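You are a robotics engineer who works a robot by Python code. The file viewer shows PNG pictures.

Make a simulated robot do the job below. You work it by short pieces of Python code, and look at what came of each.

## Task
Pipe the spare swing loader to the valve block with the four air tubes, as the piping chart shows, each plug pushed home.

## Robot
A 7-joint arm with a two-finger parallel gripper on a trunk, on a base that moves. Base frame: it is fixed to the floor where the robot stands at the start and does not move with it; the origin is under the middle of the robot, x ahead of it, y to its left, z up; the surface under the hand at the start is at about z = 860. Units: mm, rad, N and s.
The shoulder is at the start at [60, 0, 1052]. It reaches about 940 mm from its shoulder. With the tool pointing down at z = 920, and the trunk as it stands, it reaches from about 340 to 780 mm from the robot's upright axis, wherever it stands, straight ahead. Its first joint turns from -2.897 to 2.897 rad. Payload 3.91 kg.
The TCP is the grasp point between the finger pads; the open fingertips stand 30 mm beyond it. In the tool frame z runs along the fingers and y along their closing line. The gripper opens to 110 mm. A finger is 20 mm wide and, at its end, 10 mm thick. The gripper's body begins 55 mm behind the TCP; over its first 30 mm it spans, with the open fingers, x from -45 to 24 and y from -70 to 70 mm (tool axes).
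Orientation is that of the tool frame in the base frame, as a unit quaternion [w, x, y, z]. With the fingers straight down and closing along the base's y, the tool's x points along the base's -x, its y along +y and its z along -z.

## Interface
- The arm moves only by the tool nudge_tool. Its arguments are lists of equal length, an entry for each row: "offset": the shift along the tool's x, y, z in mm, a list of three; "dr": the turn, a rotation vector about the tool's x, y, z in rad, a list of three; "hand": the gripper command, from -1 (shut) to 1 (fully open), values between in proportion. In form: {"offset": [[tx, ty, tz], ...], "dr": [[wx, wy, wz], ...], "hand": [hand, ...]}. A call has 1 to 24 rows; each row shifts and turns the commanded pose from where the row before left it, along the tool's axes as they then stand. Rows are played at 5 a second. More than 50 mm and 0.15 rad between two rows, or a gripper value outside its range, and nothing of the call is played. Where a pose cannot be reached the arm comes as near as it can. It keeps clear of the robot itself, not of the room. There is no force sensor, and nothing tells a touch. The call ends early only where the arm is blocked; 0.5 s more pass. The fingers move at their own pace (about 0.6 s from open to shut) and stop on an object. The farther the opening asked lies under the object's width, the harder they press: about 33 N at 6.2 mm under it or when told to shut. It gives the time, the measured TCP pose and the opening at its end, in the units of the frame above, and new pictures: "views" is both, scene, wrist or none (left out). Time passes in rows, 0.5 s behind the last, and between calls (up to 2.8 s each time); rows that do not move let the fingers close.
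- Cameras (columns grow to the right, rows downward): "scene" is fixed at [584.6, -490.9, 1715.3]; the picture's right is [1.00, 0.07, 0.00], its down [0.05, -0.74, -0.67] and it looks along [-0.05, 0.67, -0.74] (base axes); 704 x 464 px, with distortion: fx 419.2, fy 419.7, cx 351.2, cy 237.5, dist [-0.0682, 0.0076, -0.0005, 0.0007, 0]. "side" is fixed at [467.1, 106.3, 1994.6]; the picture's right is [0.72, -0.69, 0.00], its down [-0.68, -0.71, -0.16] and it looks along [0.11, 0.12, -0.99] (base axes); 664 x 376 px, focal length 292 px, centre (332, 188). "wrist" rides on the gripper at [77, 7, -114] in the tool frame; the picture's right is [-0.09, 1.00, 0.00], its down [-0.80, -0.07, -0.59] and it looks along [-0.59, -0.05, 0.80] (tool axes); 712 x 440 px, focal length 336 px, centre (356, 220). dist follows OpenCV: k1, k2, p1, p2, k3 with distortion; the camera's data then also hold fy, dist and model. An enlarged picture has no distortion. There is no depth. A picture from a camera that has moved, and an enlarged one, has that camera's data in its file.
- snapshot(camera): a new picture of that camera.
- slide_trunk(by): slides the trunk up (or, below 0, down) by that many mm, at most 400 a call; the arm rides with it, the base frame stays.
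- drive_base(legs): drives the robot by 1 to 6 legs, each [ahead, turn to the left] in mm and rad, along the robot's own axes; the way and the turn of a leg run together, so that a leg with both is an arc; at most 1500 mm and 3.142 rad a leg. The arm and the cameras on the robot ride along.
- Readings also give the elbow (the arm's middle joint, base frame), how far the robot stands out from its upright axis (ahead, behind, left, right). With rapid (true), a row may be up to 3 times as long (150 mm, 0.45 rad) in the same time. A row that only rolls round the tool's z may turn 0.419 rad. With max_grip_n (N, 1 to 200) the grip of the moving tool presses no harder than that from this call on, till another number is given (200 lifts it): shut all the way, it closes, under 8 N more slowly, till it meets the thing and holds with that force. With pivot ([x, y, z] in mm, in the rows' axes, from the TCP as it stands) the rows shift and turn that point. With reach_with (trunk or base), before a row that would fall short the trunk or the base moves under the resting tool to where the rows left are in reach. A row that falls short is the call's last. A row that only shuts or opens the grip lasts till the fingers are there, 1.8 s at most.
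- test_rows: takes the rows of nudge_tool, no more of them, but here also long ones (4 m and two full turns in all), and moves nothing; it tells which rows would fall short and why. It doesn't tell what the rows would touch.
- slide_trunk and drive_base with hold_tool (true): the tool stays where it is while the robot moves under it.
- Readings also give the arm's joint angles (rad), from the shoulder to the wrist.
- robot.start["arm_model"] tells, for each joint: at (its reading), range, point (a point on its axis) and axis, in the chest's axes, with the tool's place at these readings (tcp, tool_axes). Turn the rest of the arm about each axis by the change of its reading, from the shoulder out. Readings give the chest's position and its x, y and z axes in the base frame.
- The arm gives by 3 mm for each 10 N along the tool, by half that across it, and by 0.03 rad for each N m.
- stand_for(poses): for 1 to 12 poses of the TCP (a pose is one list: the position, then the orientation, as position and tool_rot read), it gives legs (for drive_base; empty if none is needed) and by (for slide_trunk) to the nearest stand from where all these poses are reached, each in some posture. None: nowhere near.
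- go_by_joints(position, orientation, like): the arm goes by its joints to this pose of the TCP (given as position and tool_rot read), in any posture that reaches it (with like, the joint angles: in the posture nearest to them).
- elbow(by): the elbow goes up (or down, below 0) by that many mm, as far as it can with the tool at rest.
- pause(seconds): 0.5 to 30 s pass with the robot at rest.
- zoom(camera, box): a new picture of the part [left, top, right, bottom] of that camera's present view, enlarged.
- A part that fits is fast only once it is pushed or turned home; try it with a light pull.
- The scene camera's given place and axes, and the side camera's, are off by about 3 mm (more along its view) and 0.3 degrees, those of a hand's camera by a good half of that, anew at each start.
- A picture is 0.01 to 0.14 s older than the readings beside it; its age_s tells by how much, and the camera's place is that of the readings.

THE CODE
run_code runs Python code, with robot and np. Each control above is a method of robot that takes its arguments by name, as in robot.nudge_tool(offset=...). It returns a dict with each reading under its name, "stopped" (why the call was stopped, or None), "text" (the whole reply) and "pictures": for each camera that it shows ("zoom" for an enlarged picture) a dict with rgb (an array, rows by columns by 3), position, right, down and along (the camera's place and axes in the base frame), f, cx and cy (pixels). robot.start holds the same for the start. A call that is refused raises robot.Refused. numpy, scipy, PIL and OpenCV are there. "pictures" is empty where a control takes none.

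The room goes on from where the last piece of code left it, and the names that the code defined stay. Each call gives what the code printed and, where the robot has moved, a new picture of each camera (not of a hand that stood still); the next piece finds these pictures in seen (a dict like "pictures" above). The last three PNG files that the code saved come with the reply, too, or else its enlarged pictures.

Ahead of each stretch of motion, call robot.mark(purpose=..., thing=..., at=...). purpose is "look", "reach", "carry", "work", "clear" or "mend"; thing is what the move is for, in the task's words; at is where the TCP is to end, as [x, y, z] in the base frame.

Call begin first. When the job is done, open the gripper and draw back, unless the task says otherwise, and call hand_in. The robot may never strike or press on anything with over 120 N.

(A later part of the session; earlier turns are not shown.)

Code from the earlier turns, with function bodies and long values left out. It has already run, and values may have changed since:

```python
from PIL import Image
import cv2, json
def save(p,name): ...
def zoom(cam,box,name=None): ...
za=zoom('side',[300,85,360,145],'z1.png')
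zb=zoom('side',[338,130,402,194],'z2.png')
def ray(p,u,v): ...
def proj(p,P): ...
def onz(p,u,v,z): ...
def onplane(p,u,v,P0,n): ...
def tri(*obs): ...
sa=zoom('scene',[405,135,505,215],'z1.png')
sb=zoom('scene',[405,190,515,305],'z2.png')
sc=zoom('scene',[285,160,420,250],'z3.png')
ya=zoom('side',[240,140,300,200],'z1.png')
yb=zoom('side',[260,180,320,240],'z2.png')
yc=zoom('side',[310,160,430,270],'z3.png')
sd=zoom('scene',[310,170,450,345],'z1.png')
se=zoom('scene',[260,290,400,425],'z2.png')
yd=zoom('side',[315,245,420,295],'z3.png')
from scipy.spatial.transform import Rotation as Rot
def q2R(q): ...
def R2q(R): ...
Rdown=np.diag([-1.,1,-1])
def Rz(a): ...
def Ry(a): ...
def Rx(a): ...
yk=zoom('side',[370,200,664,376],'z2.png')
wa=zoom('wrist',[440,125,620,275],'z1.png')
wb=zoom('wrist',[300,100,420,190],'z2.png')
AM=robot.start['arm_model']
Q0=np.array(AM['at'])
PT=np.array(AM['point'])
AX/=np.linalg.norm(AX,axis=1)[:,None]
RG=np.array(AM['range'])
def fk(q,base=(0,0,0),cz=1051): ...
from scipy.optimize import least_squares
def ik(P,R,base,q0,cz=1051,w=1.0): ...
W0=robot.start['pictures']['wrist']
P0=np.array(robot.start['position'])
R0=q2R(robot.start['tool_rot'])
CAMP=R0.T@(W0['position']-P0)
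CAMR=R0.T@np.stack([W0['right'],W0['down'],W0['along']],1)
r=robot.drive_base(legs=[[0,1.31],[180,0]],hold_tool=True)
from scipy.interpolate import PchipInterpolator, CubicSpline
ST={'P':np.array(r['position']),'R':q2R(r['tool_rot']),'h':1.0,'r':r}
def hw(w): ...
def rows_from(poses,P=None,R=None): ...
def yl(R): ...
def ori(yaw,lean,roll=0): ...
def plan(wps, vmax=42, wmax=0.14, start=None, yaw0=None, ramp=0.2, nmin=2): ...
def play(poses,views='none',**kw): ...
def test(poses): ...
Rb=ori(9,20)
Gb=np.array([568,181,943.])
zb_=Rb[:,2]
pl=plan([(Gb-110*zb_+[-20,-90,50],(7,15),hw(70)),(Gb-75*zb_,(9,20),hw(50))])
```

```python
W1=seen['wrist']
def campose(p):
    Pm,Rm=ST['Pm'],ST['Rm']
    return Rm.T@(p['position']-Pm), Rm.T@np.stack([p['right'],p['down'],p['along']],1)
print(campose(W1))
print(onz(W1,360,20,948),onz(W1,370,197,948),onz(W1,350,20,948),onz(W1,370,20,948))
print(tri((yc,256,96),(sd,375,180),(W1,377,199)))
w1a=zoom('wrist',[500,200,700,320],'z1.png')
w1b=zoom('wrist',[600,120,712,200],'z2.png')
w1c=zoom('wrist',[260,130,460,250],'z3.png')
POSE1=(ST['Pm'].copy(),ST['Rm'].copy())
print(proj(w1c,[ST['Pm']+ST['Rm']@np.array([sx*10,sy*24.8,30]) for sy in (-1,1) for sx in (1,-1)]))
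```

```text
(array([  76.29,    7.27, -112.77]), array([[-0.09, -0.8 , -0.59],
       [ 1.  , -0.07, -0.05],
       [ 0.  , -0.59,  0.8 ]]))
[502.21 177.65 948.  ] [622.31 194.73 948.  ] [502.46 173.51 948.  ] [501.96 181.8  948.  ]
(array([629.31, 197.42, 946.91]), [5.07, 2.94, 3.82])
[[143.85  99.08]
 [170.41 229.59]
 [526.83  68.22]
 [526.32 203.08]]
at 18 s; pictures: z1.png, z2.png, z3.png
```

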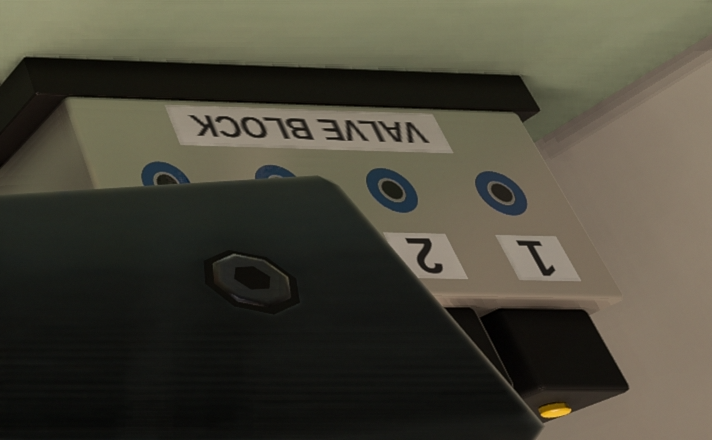

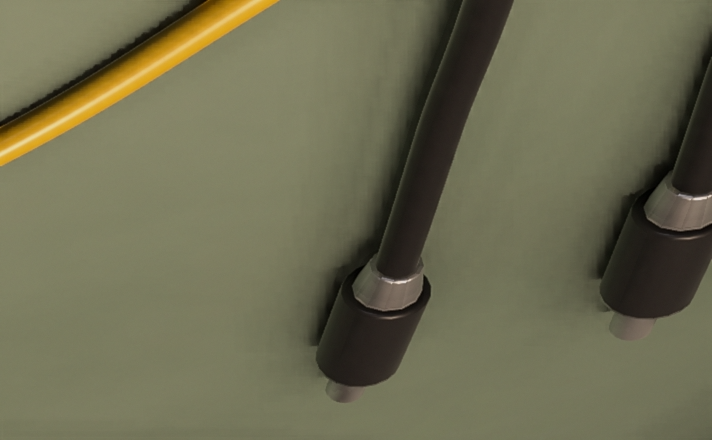

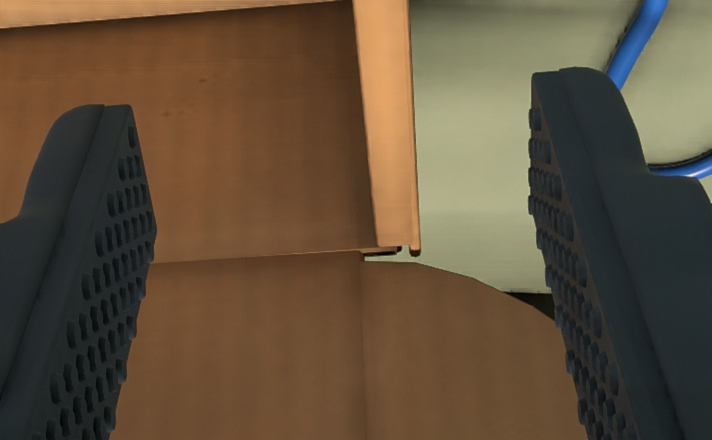

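```python
Gb=np.array([568,187,943.])
pl=plan([(Gb,(8.2,20),hw(50))],vmax=30)
pl+=[(Gb,ori(8.2,20),-1)]
o=play(pl)
robot.mark(purpose='carry',thing='carton, out of the way of the loader ports',at=[733,-63,944])
o=play(plan([(Gb+[0,-4,35],(8.2,20),-1)],vmax=15))
```

```text
t 20.1 pos [567.2 185.2 941.9] err [-0.8 -1.8 -1.1] ang [ 8.47 19.97 -0.21] grip 9.0 q [1.089, 0.475, -0.459, 2.016, 0.73, 0.45, -0.902] stop None
t 21.3 pos [569.1 182.9 978.4] err [ 1.1 -0.1  0.4] ang [ 8.28 19.87  0.06] grip 9.0 q [1.037, 0.421, -0.531, 1.984, 0.641, 0.534, -0.819] stop None
at 21 s; pictures: scene, wrist, side
```

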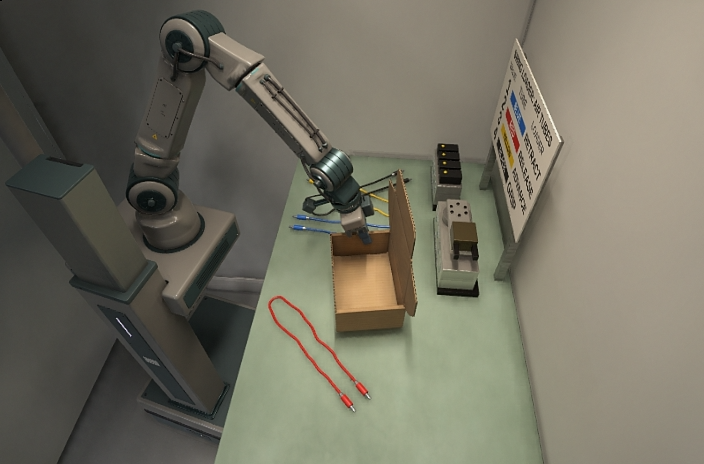

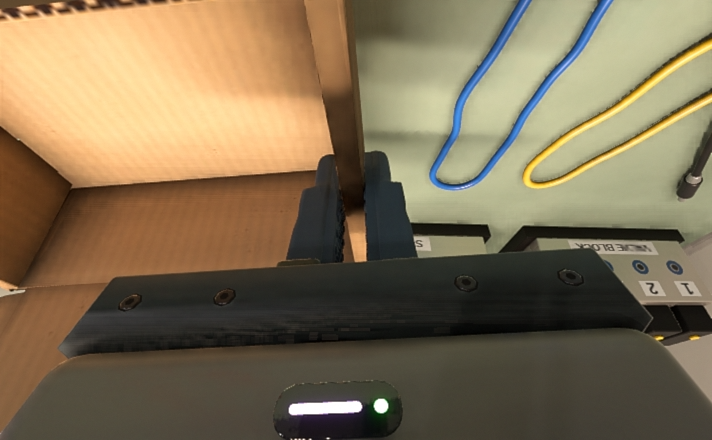

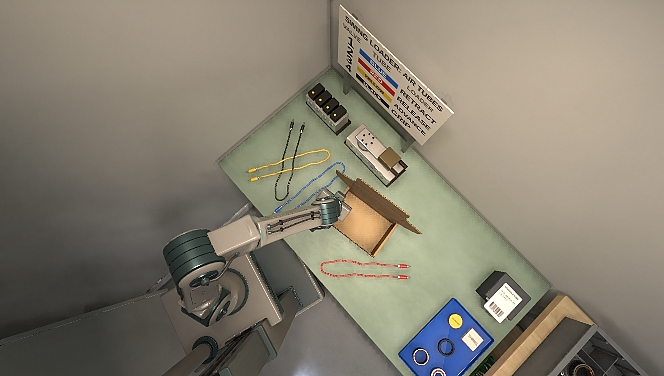

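```python
sd2=zoom('scene',[310,170,450,345],'z1.png')
yc2=zoom('side',[310,160,430,270],'z2.png')
w2a=zoom('wrist',[560,220,712,320],'z3.png')
POSE2=(ST['Pm'].copy(),ST['Rm'].copy(),ST['P'].copy(),ST['R'].copy())
print(campose(w2a)[0])
```

```text
[  77.46    7.78 -114.76]
at 21 s; pictures: z1.png, z2.png, z3.png
```

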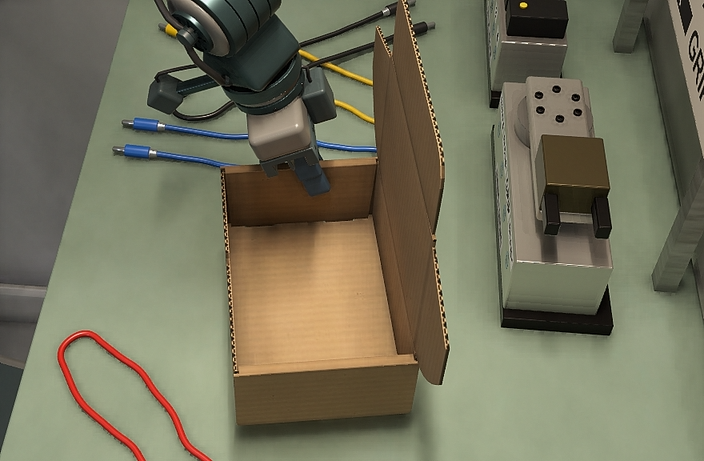

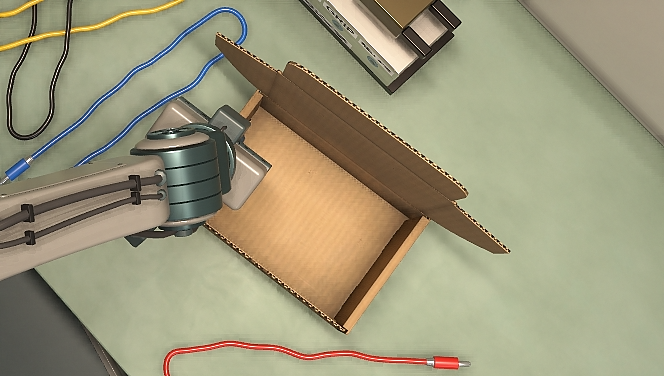

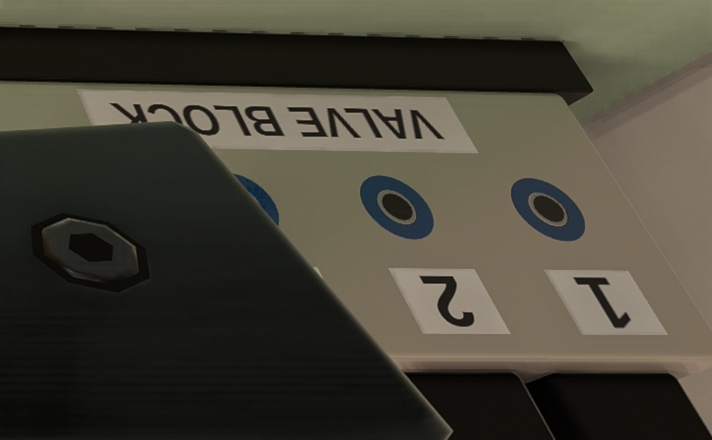

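```python
print(tri((yc2,346,333),(sd2,234,374)),tri((yc2,428,218),(sd2,418,361)))
Gp=np.array([733,-60,943.])
pl=plan([(Gb+[55,-135,42],(8.2,20),-1),(Gp+[-8,8,30],(8.2,20),-1),(Gp+[0,0,0.5],(8.2,20),-1)],vmax=30)
test(pl)
o=play(pl)
```

```text
(array([521.73, -41.3 , 984.46]), [0.03, 0.03]) (array([662.45, -19.23, 983.05]), [1.13, 1.13])
every row is in reach
t 24.4 pos [733.6 -59.7 943.9] err [0.6 0.3 0.4] ang [ 8.33 19.96 -0.3 ] grip 9.0 q [1.595, 1.037, -0.478, 0.949, 0.724, 1.011, -0.939] stop None
at 24 s; pictures: scene, wrist, side
```

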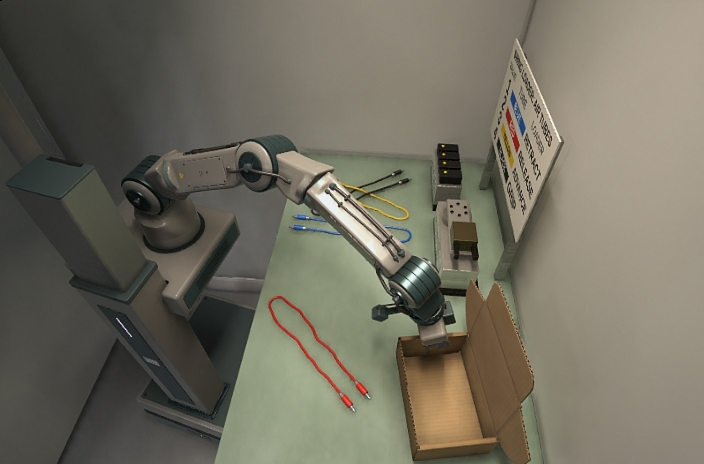

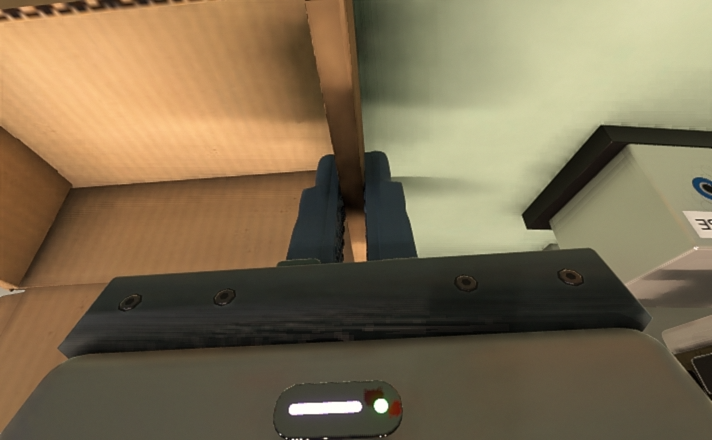

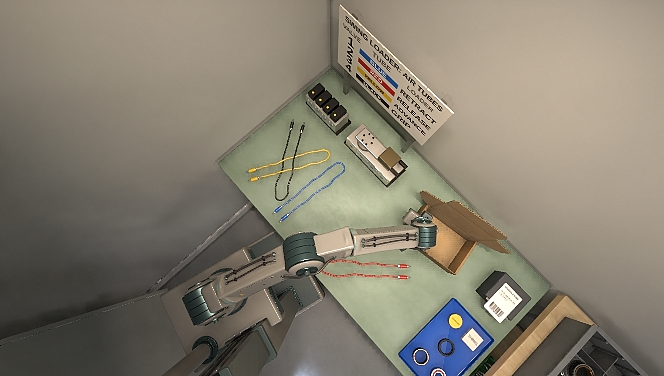

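```python
w3a=zoom('wrist',[580,110,712,250])
POSE3=(ST['Pm'].copy(),ST['Rm'].copy(),ST['P'].copy(),ST['R'].copy())
robot.mark(purpose='clear',thing='carton',at=[707,-64,1014])
pl=[(ST['P'],ST['R'],hw(40))]
pl+=plan([(Gp-70*ori(8.2,20)[:,2],(8.2,20),hw(40))],start=pl[-1],vmax=40)
o=play(pl)
robot.mark(purpose='reach',thing='blue tube, first plug',at=[399,322,900])
o=play(plan([((610,110,1035),(25,25),hw(40))]))
w4a=zoom('wrist',[220,60,480,220],'z1.png')
w4b=zoom('wrist',[440,60,660,200],'z2.png')
POSE4=(ST['Pm'].copy(),ST['Rm'].copy(),ST['P'].copy(),ST['R'].copy())
save(w3a,'z3.png')
```

```text
t 26.1 pos [ 709.6  -62.5 1008.3] err [ 0.3   0.91 -0.48] ang [ 8.41 19.99  0.15] grip 39.5 q [1.583, 0.922, -0.525, 1.002, 0.719, 1.096, -0.949] stop None
t 28.0 pos [ 609.4  108.6 1033.2] err [-0.6 -1.4 -1.8] ang [25.03 25.14 -0.26] grip 39.5 q [1.349, 0.449, -0.41, 1.747, 0.714, 0.782, -1.265] stop None
at 28 s; pictures: scene, wrist, side, z1.png, z2.png, z3.png
```

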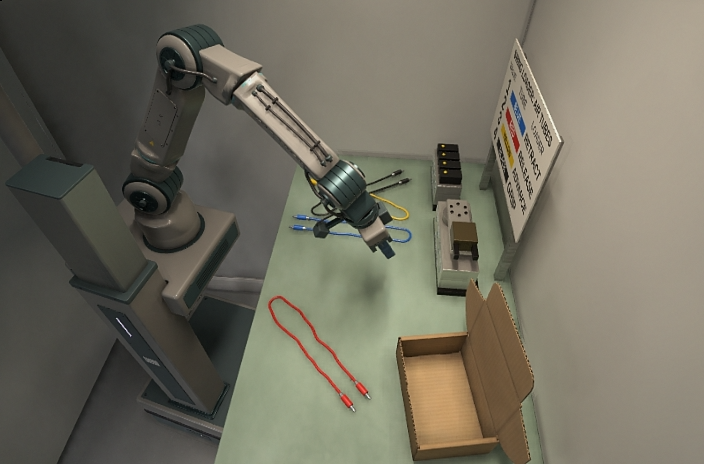

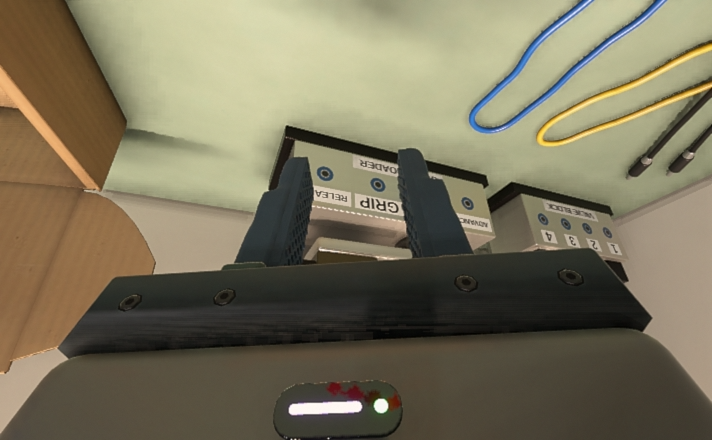

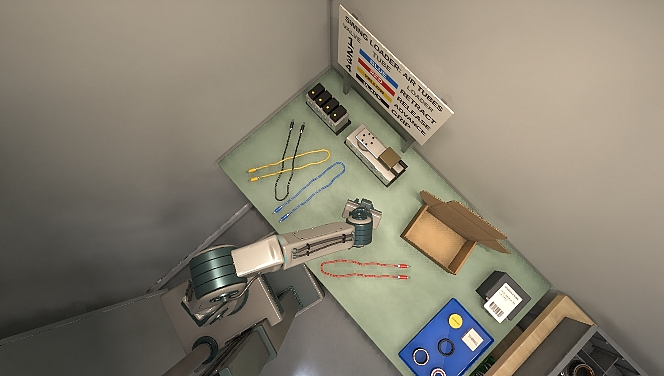

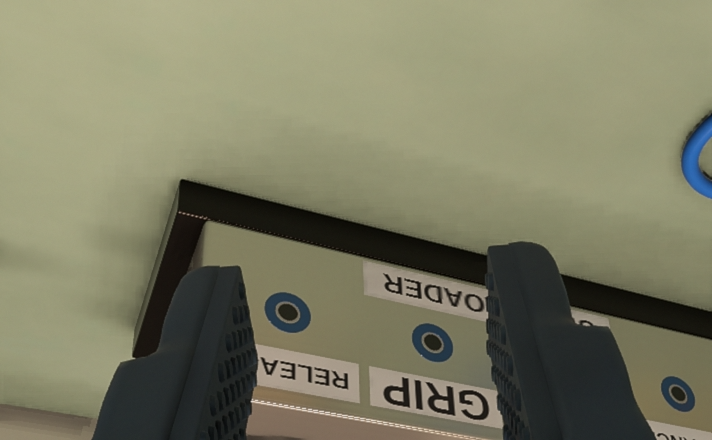

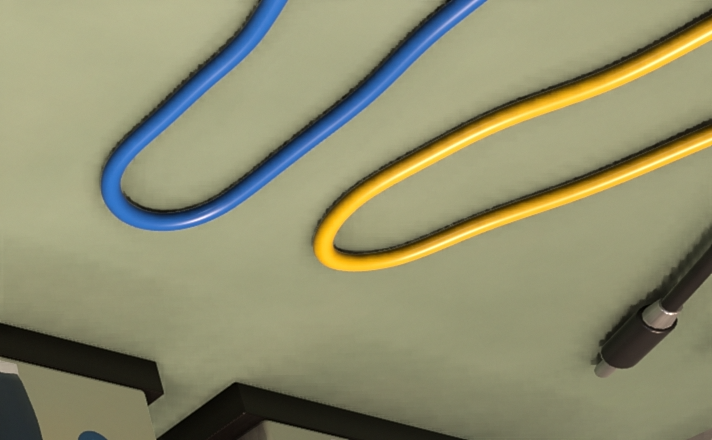

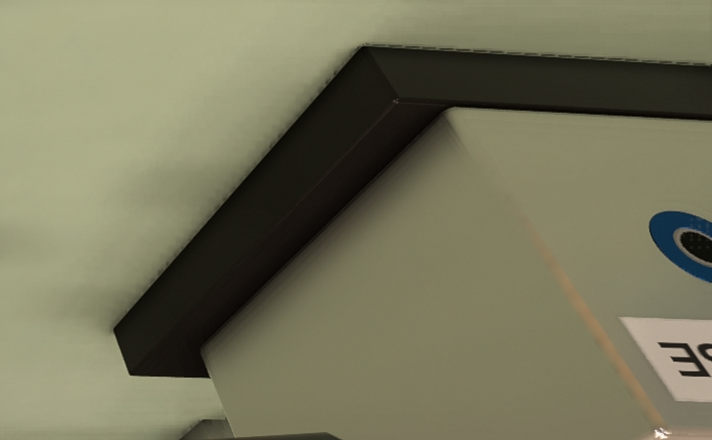

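```python
w4c=zoom('wrist',[480,170,640,270],'z1.png')
w4d=zoom('wrist',[600,120,712,190],'z2.png')
sl=zoom('scene',[400,200,517,300],'z3.png')
```

```text
at 28 s; pictures: z1.png, z2.png, z3.png
```

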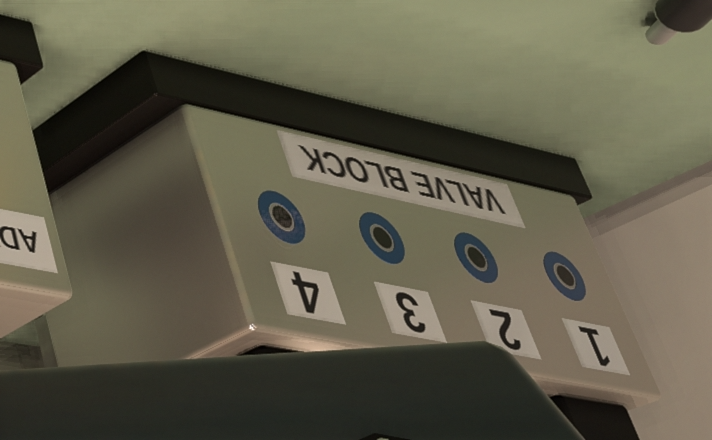

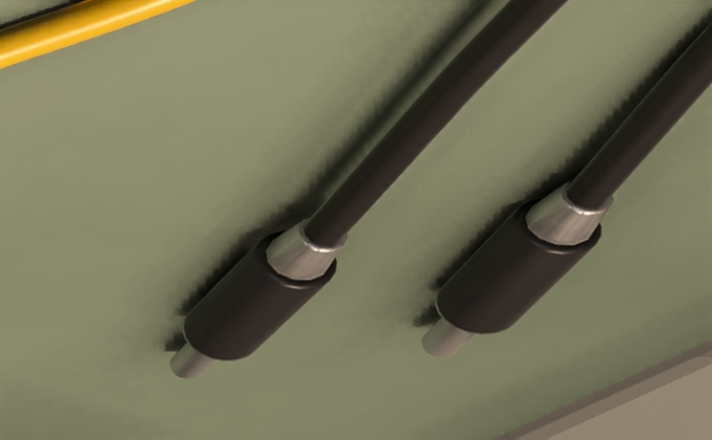

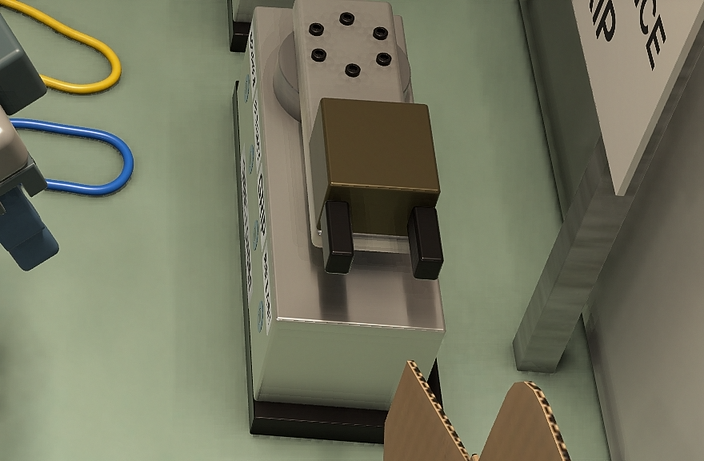

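```python
CP0=np.array([77,7,-114.]); CR0=CAMR.copy()
def ring(p,u,v,rad=45):
    im=np.asarray(p['rgb']).astype(float); H,Wd=im.shape[:2]
    m=((im[...,2]-im[...,0])>15).astype(np.uint8)
    yy,xx=np.mgrid[:H,:Wd]; m[(xx-u)**2+(yy-v)**2>rad**2]=0
    cs,_=cv2.findContours(m,cv2.RETR_EXTERNAL,cv2.CHAIN_APPROX_NONE)
    c=max(cs,key=cv2.contourArea); e=cv2.fitEllipse(cv2.convexHull(c))
    return round(e[0][0]+0.5,1),round(e[0][1]+0.5,1)
VIEWS={}
def addview(name,p,pose):
    Pm,Rm=pose[:2]
    Rc=np.stack([p['right'],p['down'],p['along']],1)@CR0.T
    Ra=Rot.from_matrix([Rm,Rc]).mean().as_matrix()
    Ps=[Pm,p['position']-Ra@CP0]+([pose[2]] if len(pose)>2 else [])
    VIEWS[name]=(np.mean(Ps,0),Ra)
addview('w0',W0,(P0,R0)); addview('w1',w1a,POSE1); addview('w2',w2a,POSE2); addview('w3',w3a,POSE3); addview('w4',w4a,POSE4)
OBS=[]
def ob(pt,view,p,u,v,s=1.5):
    f=p['f'];x=(u-p['cx'])/f;y=(v-p['cy'])/p.get('fy',f)
    OBS.append((pt,view,x,y,s/f))
for n,uv in [('V1',(501,193)),('V2',(392,190))]: ob(n,'w1',w1a,*ring(w1a,*uv),1)
for n,uv in [('V1',(548,209)),('V2',(397,207))]: ob(n,'w2',w2a,*ring(w2a,*uv),1)
for n,uv in [('V1',(565,276)),('V2',(476,258)),('V3',(382,238)),('V4',(282,217))]: print(n,ring(w4c,*uv,35)); ob(n,'w4',w4c,*ring(w4c,*uv,35),1)
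for n,uv in [('REL',(288,312)),('GRIP',(432,343)),('ADV',(678,394))]: print(n,ring(w4a,*uv,28)); ob(n,'w4',w4a,*ring(w4a,*uv,28),1)
ob('REL','w3',w3a,699,247,3); ob('V4','w1',w1a,166,183,2.5)
for n,uv in zip(['V1','V2','V3','V4'],[(210,120),(252,164),(295,208),(341,254)]): ob(n,'side',za,*uv,1.5)
for n,uv in zip(['ADV','RET','GRIP','REL'],[(222,97),(282,158),(342,220),(402,282)]): ob(n,'side',zb,*uv,1.5)
for n,uv in zip(['ADV','RET','GRIP','REL'],[(248,85),(252,157),(256,235),(260,318)]): ob(n,'scene',sl,*uv,2)
for n,uv in zip(['V3','V4'],[(227,267),(231,317)]): ob(n,'scene',sa,*uv,2)
# base plate corners on the table
ob('Lc','w4',w4a,182,180);ob('Lc','w3',w3a,363,45);ob('Lc','scene',sl,250,433);ob('Lc','side',zb,433,339,2.5)
ob('Lb','w4',w4a,133,352,3);ob('Lb','w3',w3a,113,330,2);ob('Lb','scene',sb,427,431,2)
ob('Vc','w4',w4c,144,51);ob('Vc','w1',w1a,24,57);ob('Vc','scene',sa,221,438);ob('Vc','side',za,375,318,2.5)
ob('Vd','w4',w4c,576,158);ob('Vd','w1',w1a,523,75);ob('Vd','w2',w2a,562,41);ob('Vd','side',za,178,112,2.5)
ob('Lt','w3',w3a,664,434,2);ob('Lt','scene',sl,277,318,2);ob('Lt','side',zb,444,305,2)
ob('Vt','w4',w4c,251,330,2);ob('Vt','scene',sa,247,294,2);ob('Vt','side',za,367,257,2)
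for i,(a,b) in enumerate([((226,47),(281,66)),((271,93),(285,114)),((317,140),(289,163)),((363,187),(294,216))]):
    ob('led%d'%i,'side',za,*a,1);ob('led%d'%i,'scene',sa,*b,1)
ob('led0','w1',w1a,555,410,2)
# plug tips (centres of the round ends)
ob('r1','w0',wb,302,354,2);ob('r1','side',yd,599,165);ob('r1','scene',se,485,366)
ob('r2','w0',wb,192,268,2);ob('r2','side',yd,599,235);ob('r2','scene',se,434,409)
ob('kB','w4',w4d,187,363,2);ob('kB','w1',w1b,343,386,3);ob('kB','side',za,168,239);ob('kB','scene',sa,96,258)
ob('kA','w4',w4d,439,341,2);ob('kA','w1',w1b,630,321,3);ob('kA','side',za,101,219);ob('kA','scene',sa,55,208)
ob('y1','side',ya,185,200);ob('y1','scene',sc,157,69);ob('y2','side',ya,198,255);ob('y2','scene',sc,122,103);ob('b1','side',yb,225,208);ob('b1','scene',sc,51,291)
FIX={k:(robot.start['pictures'][k]['position'],np.stack([robot.start['pictures'][k][a] for a in ('right','down','along')],1)) for k in ('scene','side')}
CAL={}
def camof(view,D):
    if view in FIX:
        p,R=FIX[view];d=D[view];return p+d[:3],Rot.from_rotvec(d[3:]).as_matrix()@R
    P,R=VIEWS[view];d=D.get(view,np.zeros(6));m=D['mount']
    P=P+d[:3];R=Rot.from_rotvec(d[3:]).as_matrix()@R
    return P+R@(CP0+m[:3]),R@Rot.from_rotvec(m[3:]).as_matrix()@CR0
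def bundle(verbose=True):
    names=sorted({o[0] for o in OBS}); cams=['mount','scene','side']+sorted(VIEWS)
    D0={c:np.zeros(6) for c in cams}; X0=[]
    for n in names:
        A=np.eye(3)*1e-6;b=np.array([750,300,900.])*1e-6
        for o in OBS:
            if o[0]==n:
                p,R=camof(o[1],D0);d=R@[o[2],o[3],1];d/=np.linalg.norm(d);M=np.eye(3)-np.outer(d,d);A+=M;b+=M@p
        X0.append(np.linalg.solve(A,b))
    sig={'mount':[1.5]*3+[0.003]*3,'scene':[3.5]*3+[0.005]*3,'side':[3.5]*3+[0.005]*3}
    S=np.array([sig.get(c,[0.5]*3+[0.002]*3) for c in cams])
    def un(x):
        D=dict(zip(cams,x[:6*len(cams)].reshape(-1,6)*S));X=dict(zip(names,x[6*len(cams):].reshape(-1,3)));return D,X
    def f(x,rep=False):
        D,X=un(x);C={c:camof(c,D) for c in cams[1:]};res=[]
        for n,v,a,b,s in OBS:
            p,R=C[v];q=R.T@(X[n]-p);res+=[(q[0]/q[2]-a)/s,(q[1]/q[2]-b)/s]
        if rep: return np.array(res).reshape(-1,2)
        for g in (['V1','V2','V3','V4'],['ADV','RET','GRIP','REL']):
            for i in (0,1): res+=list((X[g[i]]-2*X[g[i+1]]+X[g[i+2]])/0.1)
            res.append((X[g[0]][2]-X[g[3]][2])/0.1)
        for n in ('Lb','Vc','Vd'): res.append((X[n][2]-X['Lc'][2])/0.3)
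        tips=[n for n in ('r2','kA','kB','y1','y2','b1') if n in X]
        for n in tips: res.append((X[n][2]-X['r1'][2])/0.7)
        return np.r_[res,x[:6*len(cams)]]
    s=least_squares(f,np.r_[np.zeros(6*len(cams)),np.ravel(X0)],loss='soft_l1',f_scale=2)
    D,X=un(s.x);CAL.update(D=D,X=X)
    sd_=np.sqrt(np.diag(np.linalg.inv(s.jac.T@s.jac)))[6*len(cams):].reshape(-1,3)
    if verbose:
        for c in cams[:3]: print(c,D[c][:3],np.degrees(D[c][3:]))
        for n,e in zip(names,sd_): print(n,X[n],e)
        for o,e in zip(OBS,f(s.x,True)):
            if np.abs(e).max()>2.5: print('res',o[:2],e)
bundle()
```

```text
V1 (564.5, 276.7)
V2 (475.9, 257.8)
V3 (381.9, 238.5)
V4 (281.6, 217.4)
REL (287.6, 312.8)
GRIP (432.4, 343.1)
ADV (678.0, 394.1)
mount [ 0.38 -0.12 -0.23] [-0.09  0.   -0.1 ]
scene [ 2.93 -0.61 -3.05] [-0.07  0.21  0.04]
side [-0.9   1.86  1.38] [ 0.06  0.02 -0.01]
ADV [757.63 304.93 912.03] [1.72 1.71 1.64]
GRIP [754.84 192.53 912.03] [1.58 1.52 1.64]
Lb [853.95  94.04 862.62] [1.99 1.66 1.79]
Lc [752.97  96.21 862.62] [1.58 1.47 1.77]
Lt [753.67 106.38 949.76] [1.62 1.7  1.64]
REL [753.44 136.34 912.03] [1.57 1.47 1.64]
RET [756.23 248.73 912.03] [1.63 1.6  1.64]
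V1 [762.76 540.34 912.76] [1.93 2.12 1.75]
V2 [761.72 500.23 912.76] [1.87 2.   1.75]
V3 [760.69 460.11 912.76] [1.81 1.91 1.75]
V4 [759.66 419.98 912.76] [1.78 1.84 1.75]
Vc [759.85 386.16 862.68] [1.82 1.86 1.78]
Vd [764.71 576.58 862.55] [2.11 2.47 1.79]
Vt [760.71 395.65 950.28] [1.86 2.02 1.82]
b1 [364.13 331.67 868.39] [1.63 1.98 2.03]
kA [677.96 557.   868.77] [1.88 2.34 1.92]
kB [699.85 516.01 868.52] [1.87 2.21 1.9 ]
led0 [783.16 540.03 980.3 ] [1.92 2.1  1.78]
led1 [782.33 500.48 979.68] [1.9  2.16 2.03]
led2 [781.08 459.93 980.48] [1.85 2.06 2.  ]
led3 [780.5  420.37 979.48] [1.81 1.99 1.97]
r1 [ 599.3  -170.94  868.54] [1.57 1.53 1.93]
r2 [ 570.27 -198.4   868.6 ] [1.57 1.53 2.02]
y1 [398.34 525.2  868.52] [1.77 2.35 2.04]
y2 [381.09 492.77 868.4 ] [1.74 2.29 2.04]
res ('Lb', 'w4') [ 0.9  -6.35]
at 28 s; pictures: none, as the robot has not moved
```

```python
def fixp(p,cam):
    p=dict(p);D=CAL['D'];R=np.stack([p['right'],p['down'],p['along']],1)
    if cam in FIX: P,R=camof(cam,D)
    else: P,R=camof(cam,D)
    p.update(position=P,right=R[:,0],down=R[:,1],along=R[:,2]);return p
ybf=fixp(yb,'side');scf=fixp(sc,'scene')
for uv,uv2 in [((225,208),(51,291)),((239,198),(69,293)),((273,174),(115,297))]: print(onz(ybf,*uv,868.5),onz(scf,*uv2,868.5))
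LEAN=20
ZT=861.0
def grasp_pose(C,yaw,back=3.0,clear=0.7):
    # C: centre of the plug's body on the table
    R=ori(yaw,LEAN);d=Rz(yaw)@[1,0,0]
    zt=ZT+clear+30*np.cos(np.radians(LEAN))+10*np.sin(np.radians(LEAN))
    P=np.array([C[0],C[1],0])-back*d-R@np.array([1,0,26.8]);P[2]=zt
    return P
G=grasp_pose([390,327.5],171.3);print(G)
pre=G-45*ori(171.3,LEAN)[:,2]
pl=plan([((470,290,1000),(140,LEAN),hw(34)),(pre,(171.3,LEAN),hw(32))]);print(len(pl));test(pl)
test(pl+[(G,ori(171.3,LEAN),hw(32))])
```

```text
[364.21 331.99 868.5 ] [364.23 331.11 868.5 ]
[374.53 330.59 868.5 ] [374.43 330.22 868.5 ]
[399.57 327.03 868.5 ] [400.29 328.8  868.5 ]
[401.1  325.8  893.31]
20
every row is in reach
every row is in reach
at 28 s; pictures: scene, wrist, side
```

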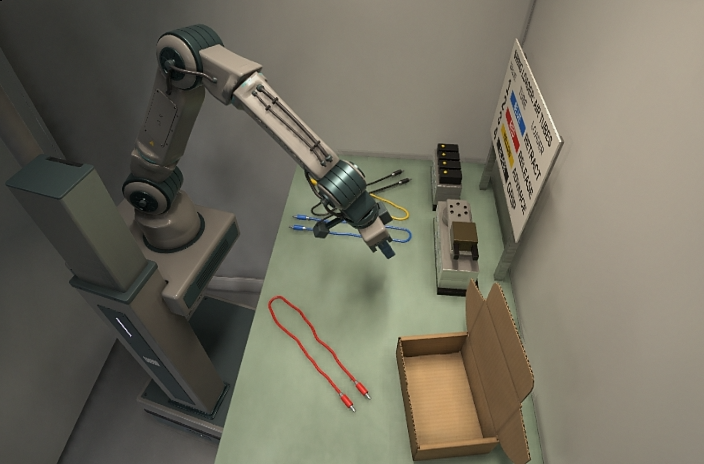

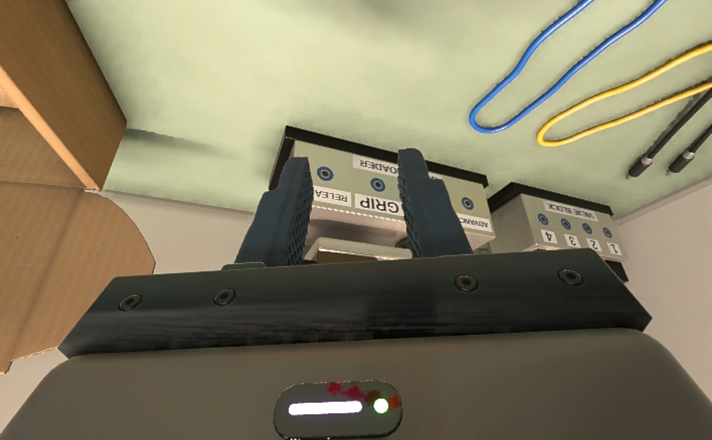

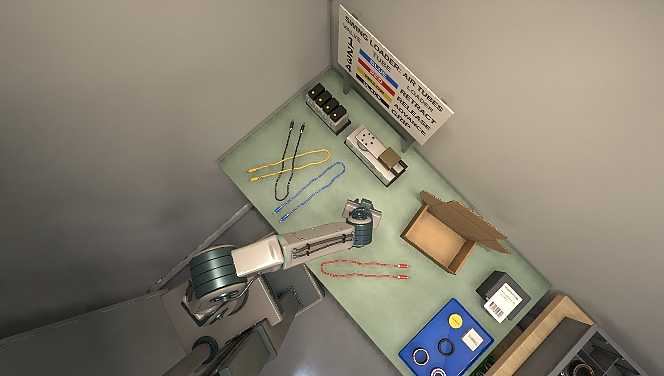

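```python
G=grasp_pose([387.3,329],172.5)
pre=G-40*ori(172.5,LEAN)[:,2]
robot.mark(purpose='reach',thing='blue tube, first plug',at=list(G))
pl=plan([((450,305,985),(145,LEAN),hw(34)),(pre,(172.5,LEAN),hw(32))])
o=play(pl)
def curpose(): return (ST['Pm'].copy(),ST['Rm'].copy(),ST['P'].copy(),ST['R'].copy())
w5=zoom('wrist',[270,60,440,200],'z1.png');addview('w5',w5,curpose())
w5b=zoom('wrist',[0,0,712,440])
```

```text
t 32.5 pos [411.2 326.8 929.1] err [-0.79  1.05 -1.8 ] ang [172.54  20.08  -0.08] grip 32.5 q [1.213, 0.44, 0.08, 2.07, 0.096, 0.969, -2.878] stop None
at 32 s; pictures: scene, wrist, side, z1.png
```

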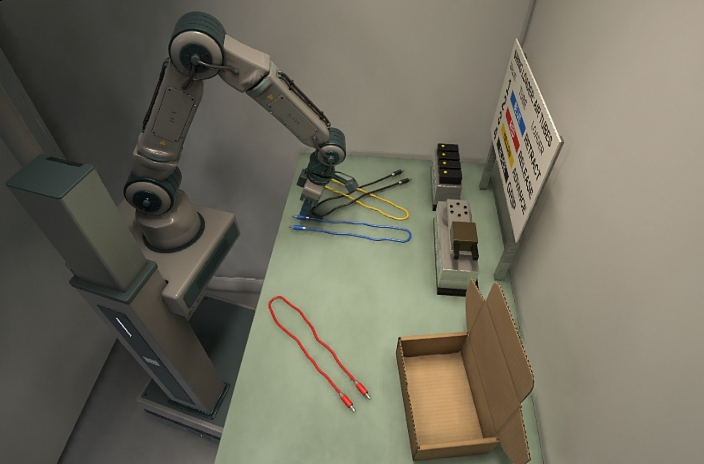

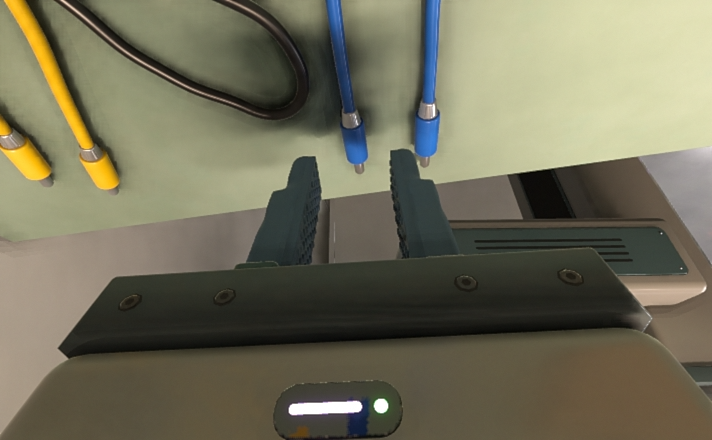

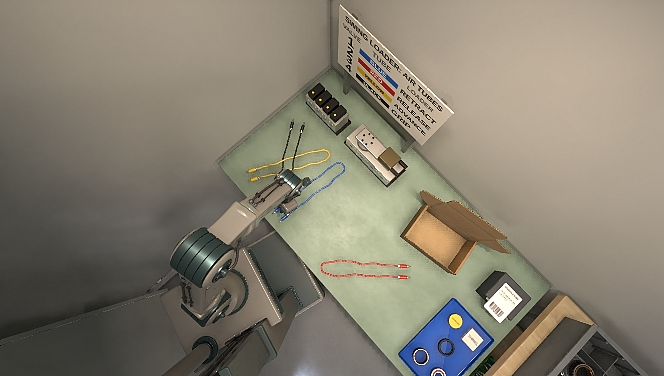

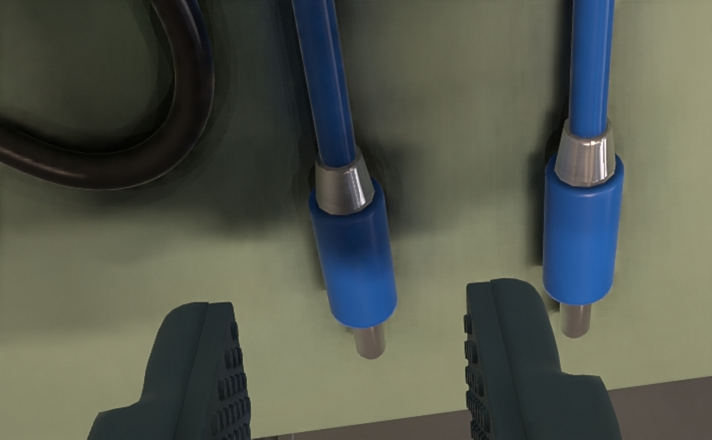

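```python
w5c=zoom('wrist',[0,120,140,206],'z2.png')
ob('b1','w5',w5,370,345,2)
ob('y1','w5',w5b,46,180.5,1);ob('y2','w5',w5b,111.5,188.5,1)
bundle()
def circ(C,d,r,n=48):
    d=d/np.linalg.norm(d);a=np.cross(d,[0,0,1.]);a/=np.linalg.norm(a);b=np.cross(d,a);t=np.linspace(0,2*np.pi,n)
    return C+r*(np.outer(np.cos(t),a)+np.outer(np.sin(t),b))
PL=dict(rb=7.5,lb=26,rp=3.0,lp=13)
def draw_plug(p,C,d,im=None,col=(255,255,0)):
    im=np.ascontiguousarray(np.asarray(p['rgb']).astype(np.uint8).copy()) if im is None else im
    h=PL['lb']/2
    def pl_(pts,hull=False):
        uv=proj(p,pts)-0.5
        uv=(uv*16).astype(np.int32)
        if hull: uv=cv2.convexHull(uv)
        cv2.polylines(im,[uv],True,col,1,cv2.LINE_AA,4)
    pl_(np.r_[circ(C-h*d,d,PL['rb']),circ(C+h*d,d,PL['rb'])],True); pl_(circ(C-h*d,d,PL['rb']))
    T=C+(h+PL['lp']-PL['rp'])*d
    pl_(np.r_[circ(C+h*d,d,PL['rp']),np.concatenate([circ(T+PL['rp']*np.sin(a)*d,d,PL['rp']*np.cos(a)) for a in np.linspace(0,1.5,6)])],True)
    return im
w5f=fixp(w5,'w5')
for z in (867,868.5):
    a=onz(w5f,346,200,z);b=onz(w5f,363,302,z);c=onz(w5f,370,345,z);print(a,b,c,np.linalg.norm(a-b),np.degrees(np.arctan2(*(c-a)[1::-1])))
    print('width',np.linalg.norm(onz(w5f,319,256,z)-onz(w5f,391,246,z)))
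C=(a+b)/2;d=(c-a)/np.linalg.norm(c-a)
Image.fromarray(draw_plug(w5f,C,d)).save('z1.png')
```

```text
mount [-1.2  -0.2   0.58] [-0.07 -0.03 -0.14]
scene [ 3.41 -0.6  -2.5 ] [-0.08  0.15 -0.01]
side [-0.49  2.33  1.91] [ 0.07 -0.05 -0.06]
ADV [759.78 305.54 911.78] [1.   0.97 1.61]
GRIP [756.92 193.05 911.78] [0.82 0.82 1.61]
Lb [856.21  94.49 862.24] [1.34 1.16 1.74]
Lc [755.07  96.64 862.23] [0.83 0.85 1.72]
Lt [755.63 106.78 949.53] [0.99 1.2  1.62]
REL [755.49 136.81 911.78] [0.83 0.83 1.61]
RET [758.35 249.29 911.78] [0.88 0.87 1.61]
V1 [765.1  541.27 912.39] [1.22 1.26 1.7 ]
V2 [764.05 501.11 912.38] [1.13 1.14 1.7 ]
V3 [763.01 460.95 912.39] [1.06 1.07 1.7 ]
V4 [761.96 420.79 912.39] [1.03 1.05 1.7 ]
Vc [762.15 386.84 862.3 ] [1.07 1.11 1.73]
Vd [767.02 577.46 862.14] [1.45 1.66 1.74]
Vt [762.94 396.42 949.99] [1.21 1.36 1.79]
b1 [365.52 332.2  868.44] [0.92 0.8  1.83]
kA [680.3  558.09 868.2 ] [1.13 1.48 1.81]
kB [702.2  517.02 867.98] [1.1  1.36 1.8 ]
led0 [785.52 540.96 980.04] [1.23 1.31 1.74]
led1 [784.67 501.33 979.44] [1.22 1.46 2.01]
led2 [783.37 460.72 980.25] [1.16 1.38 1.97]
led3 [782.75 421.11 979.26] [1.11 1.31 1.95]
r1 [ 600.94 -170.74  867.98] [1.03 1.   1.79]
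r2 [ 571.89 -198.2   868.08] [1.05 1.   1.9 ]
y1 [400.63 526.35 867.71] [1.01 1.43 1.86]
y2 [383.62 494.23 867.41] [1.04 1.34 1.88]
res ('Lb', 'w4') [ 0.98 -6.42]
[400.42 329.2  867.  ] [375.66 331.39 867.  ] [363.45 332.5  867.  ] 24.855304579599036 174.89505406090572
width 13.168263913018587
[401.68 328.95 868.5 ] [377.18 331.12 868.5 ] [365.1  332.22 868.5 ] 24.594818751102604 174.8950540609057
width 13.03025932231821
at 32 s; pictures: z2.png, z1.png
```

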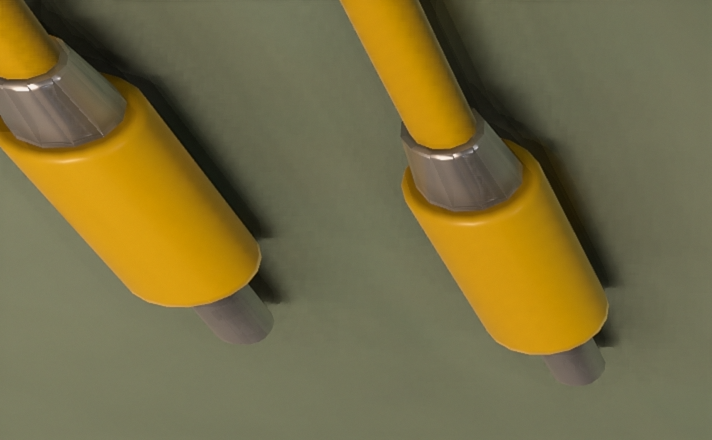

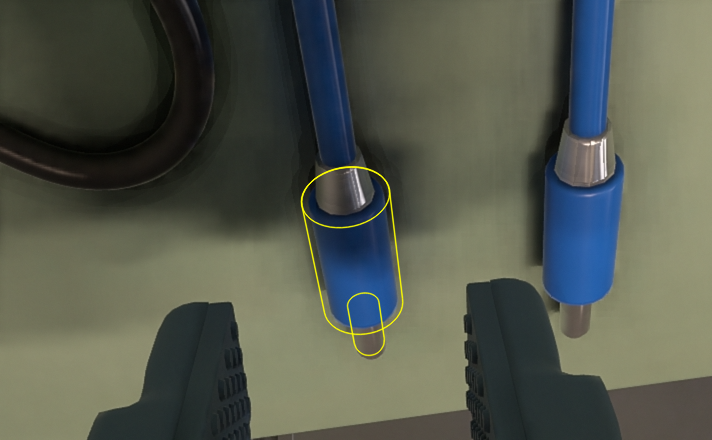

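```python
PL.update(rb=6.5,lb=26,rp=2.8,lp=14)
ZT=860.6;ZP=867.2
C=np.array([388.3,330.3,ZP]);yaw=174.5
G=grasp_pose(C,yaw,back=2.5,clear=0.3);print(G)
pl=plan([(G,(yaw,LEAN),hw(32))],vmax=16)
pl+=[(G,ori(yaw,LEAN),-1)]
o=play(pl)
w6=zoom('wrist',[290,90,420,210],'z1.png');addview('w6',w6,curpose())
s6=zoom('scene',[270,185,340,245],'z2.png')
```

```text
[398.98 329.27 892.51]
t 34.3 pos [399.7 328.2 892.1] err [ 0.72 -1.07 -0.41] ang [174.52  20.06  -0.08] grip 11.7 q [1.253, 0.501, 0.15, 2.121, 0.047, 0.857, -2.857] stop None
at 34 s; pictures: scene, wrist, side, z1.png, z2.png
```

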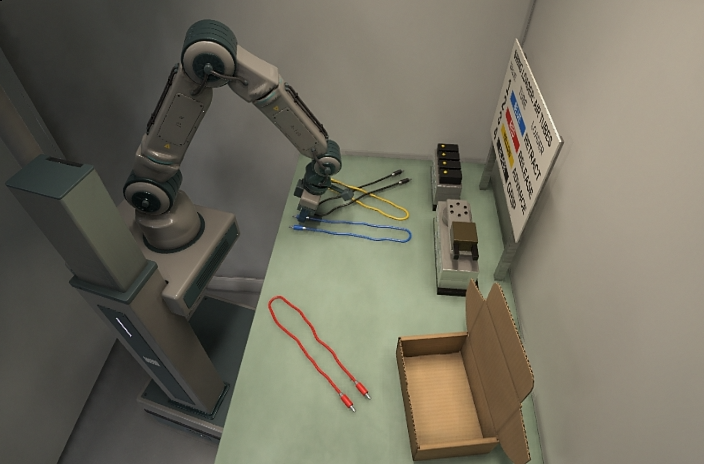

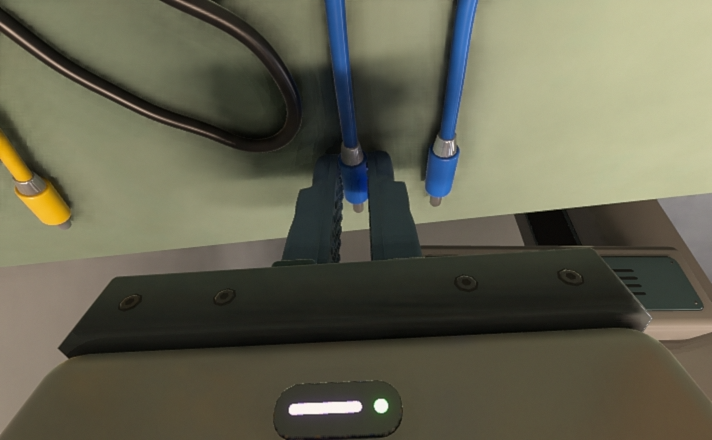

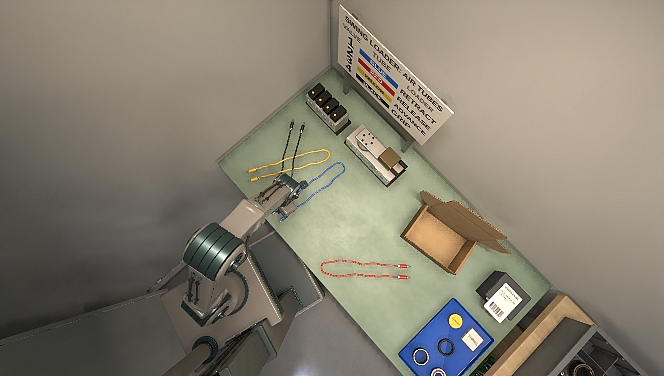

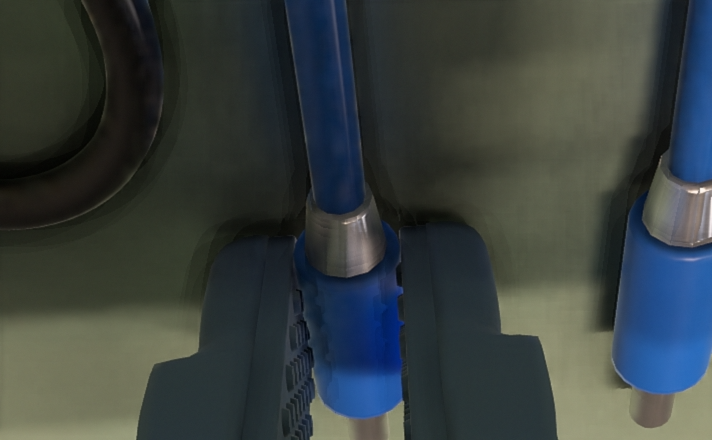

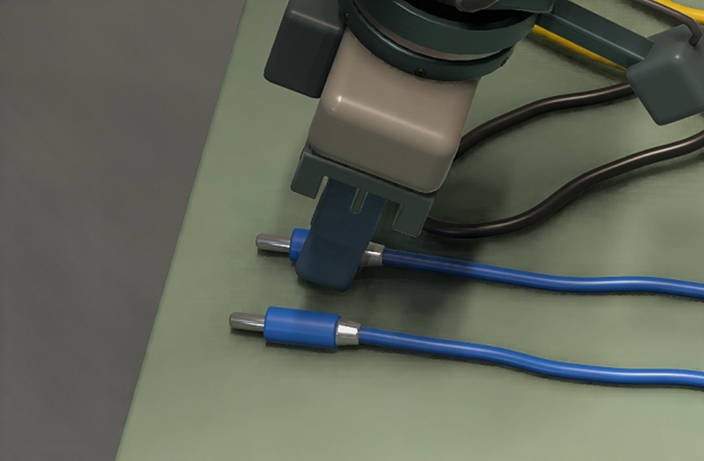

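```python
HB=[296,140,426,230]
h0=zoom('wrist',HB)
h0f=fixp(h0,'w6') if 'w6' in CAL['D'] else fixp(h0,'w6')
Pv,Rv=VIEWS['w6']
CT=Rv.T@(C-Pv); DT=ori(0,LEAN).T@np.array([1.,0,0]); print('plug in tool',CT,DT)
CT[1]=0
Image.fromarray(draw_plug(h0f,Pv+Rv@CT,Rv@DT)).save('z2.png')
YAWP=-1.46
NP=Rz(YAWP)@np.array([1.,0,0])
def port(n): return CAL['X'][n].copy()
def tcp_for(n,gap,CT,R=None):
    # gap: pin tip to the face (below 0: inside)
    R=ori(YAWP,LEAN) if R is None else R
    return port(n)-NP*(gap+PL['lp']+PL['lb']/2)-R@CT
Pi=tcp_for('RET',14,CT);print(Pi)
robot.mark(purpose='carry',thing='blue tube to the loader port RETRACT',at=list(tcp_for('RET',-14,CT)))
pl=plan([(G+[6,3,35],(168,LEAN),-1),((440,365,975),(130,LEAN),-1),((515,380,990),(80,LEAN),-1),((610,325,980),(28,LEAN),-1),(Pi+[-28,8,8],(3,LEAN),-1),(Pi,(YAWP,LEAN),-1)],wmax=0.145)
print(len(pl));test(pl)
o=play(pl)
h1=zoom('wrist',HB,'z1.png');addview('w7',h1,curpose())
```

```text
plug in tool [-1.75 -0.45 27.52] [-0.94  0.    0.34]
[706.31 250.62 937.05]
24
every row is in reach
t 39.6 pos [704.3 250.6 938.2] err [-2.01 -0.02  1.15] ang [-1.43 19.93 -0.21] grip 11.7 q [0.969, 0.782, -0.52, 1.503, 0.574, 0.639, -0.346] stop None
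at 40 s; pictures: scene, wrist, side, z2.png, z1.png
```

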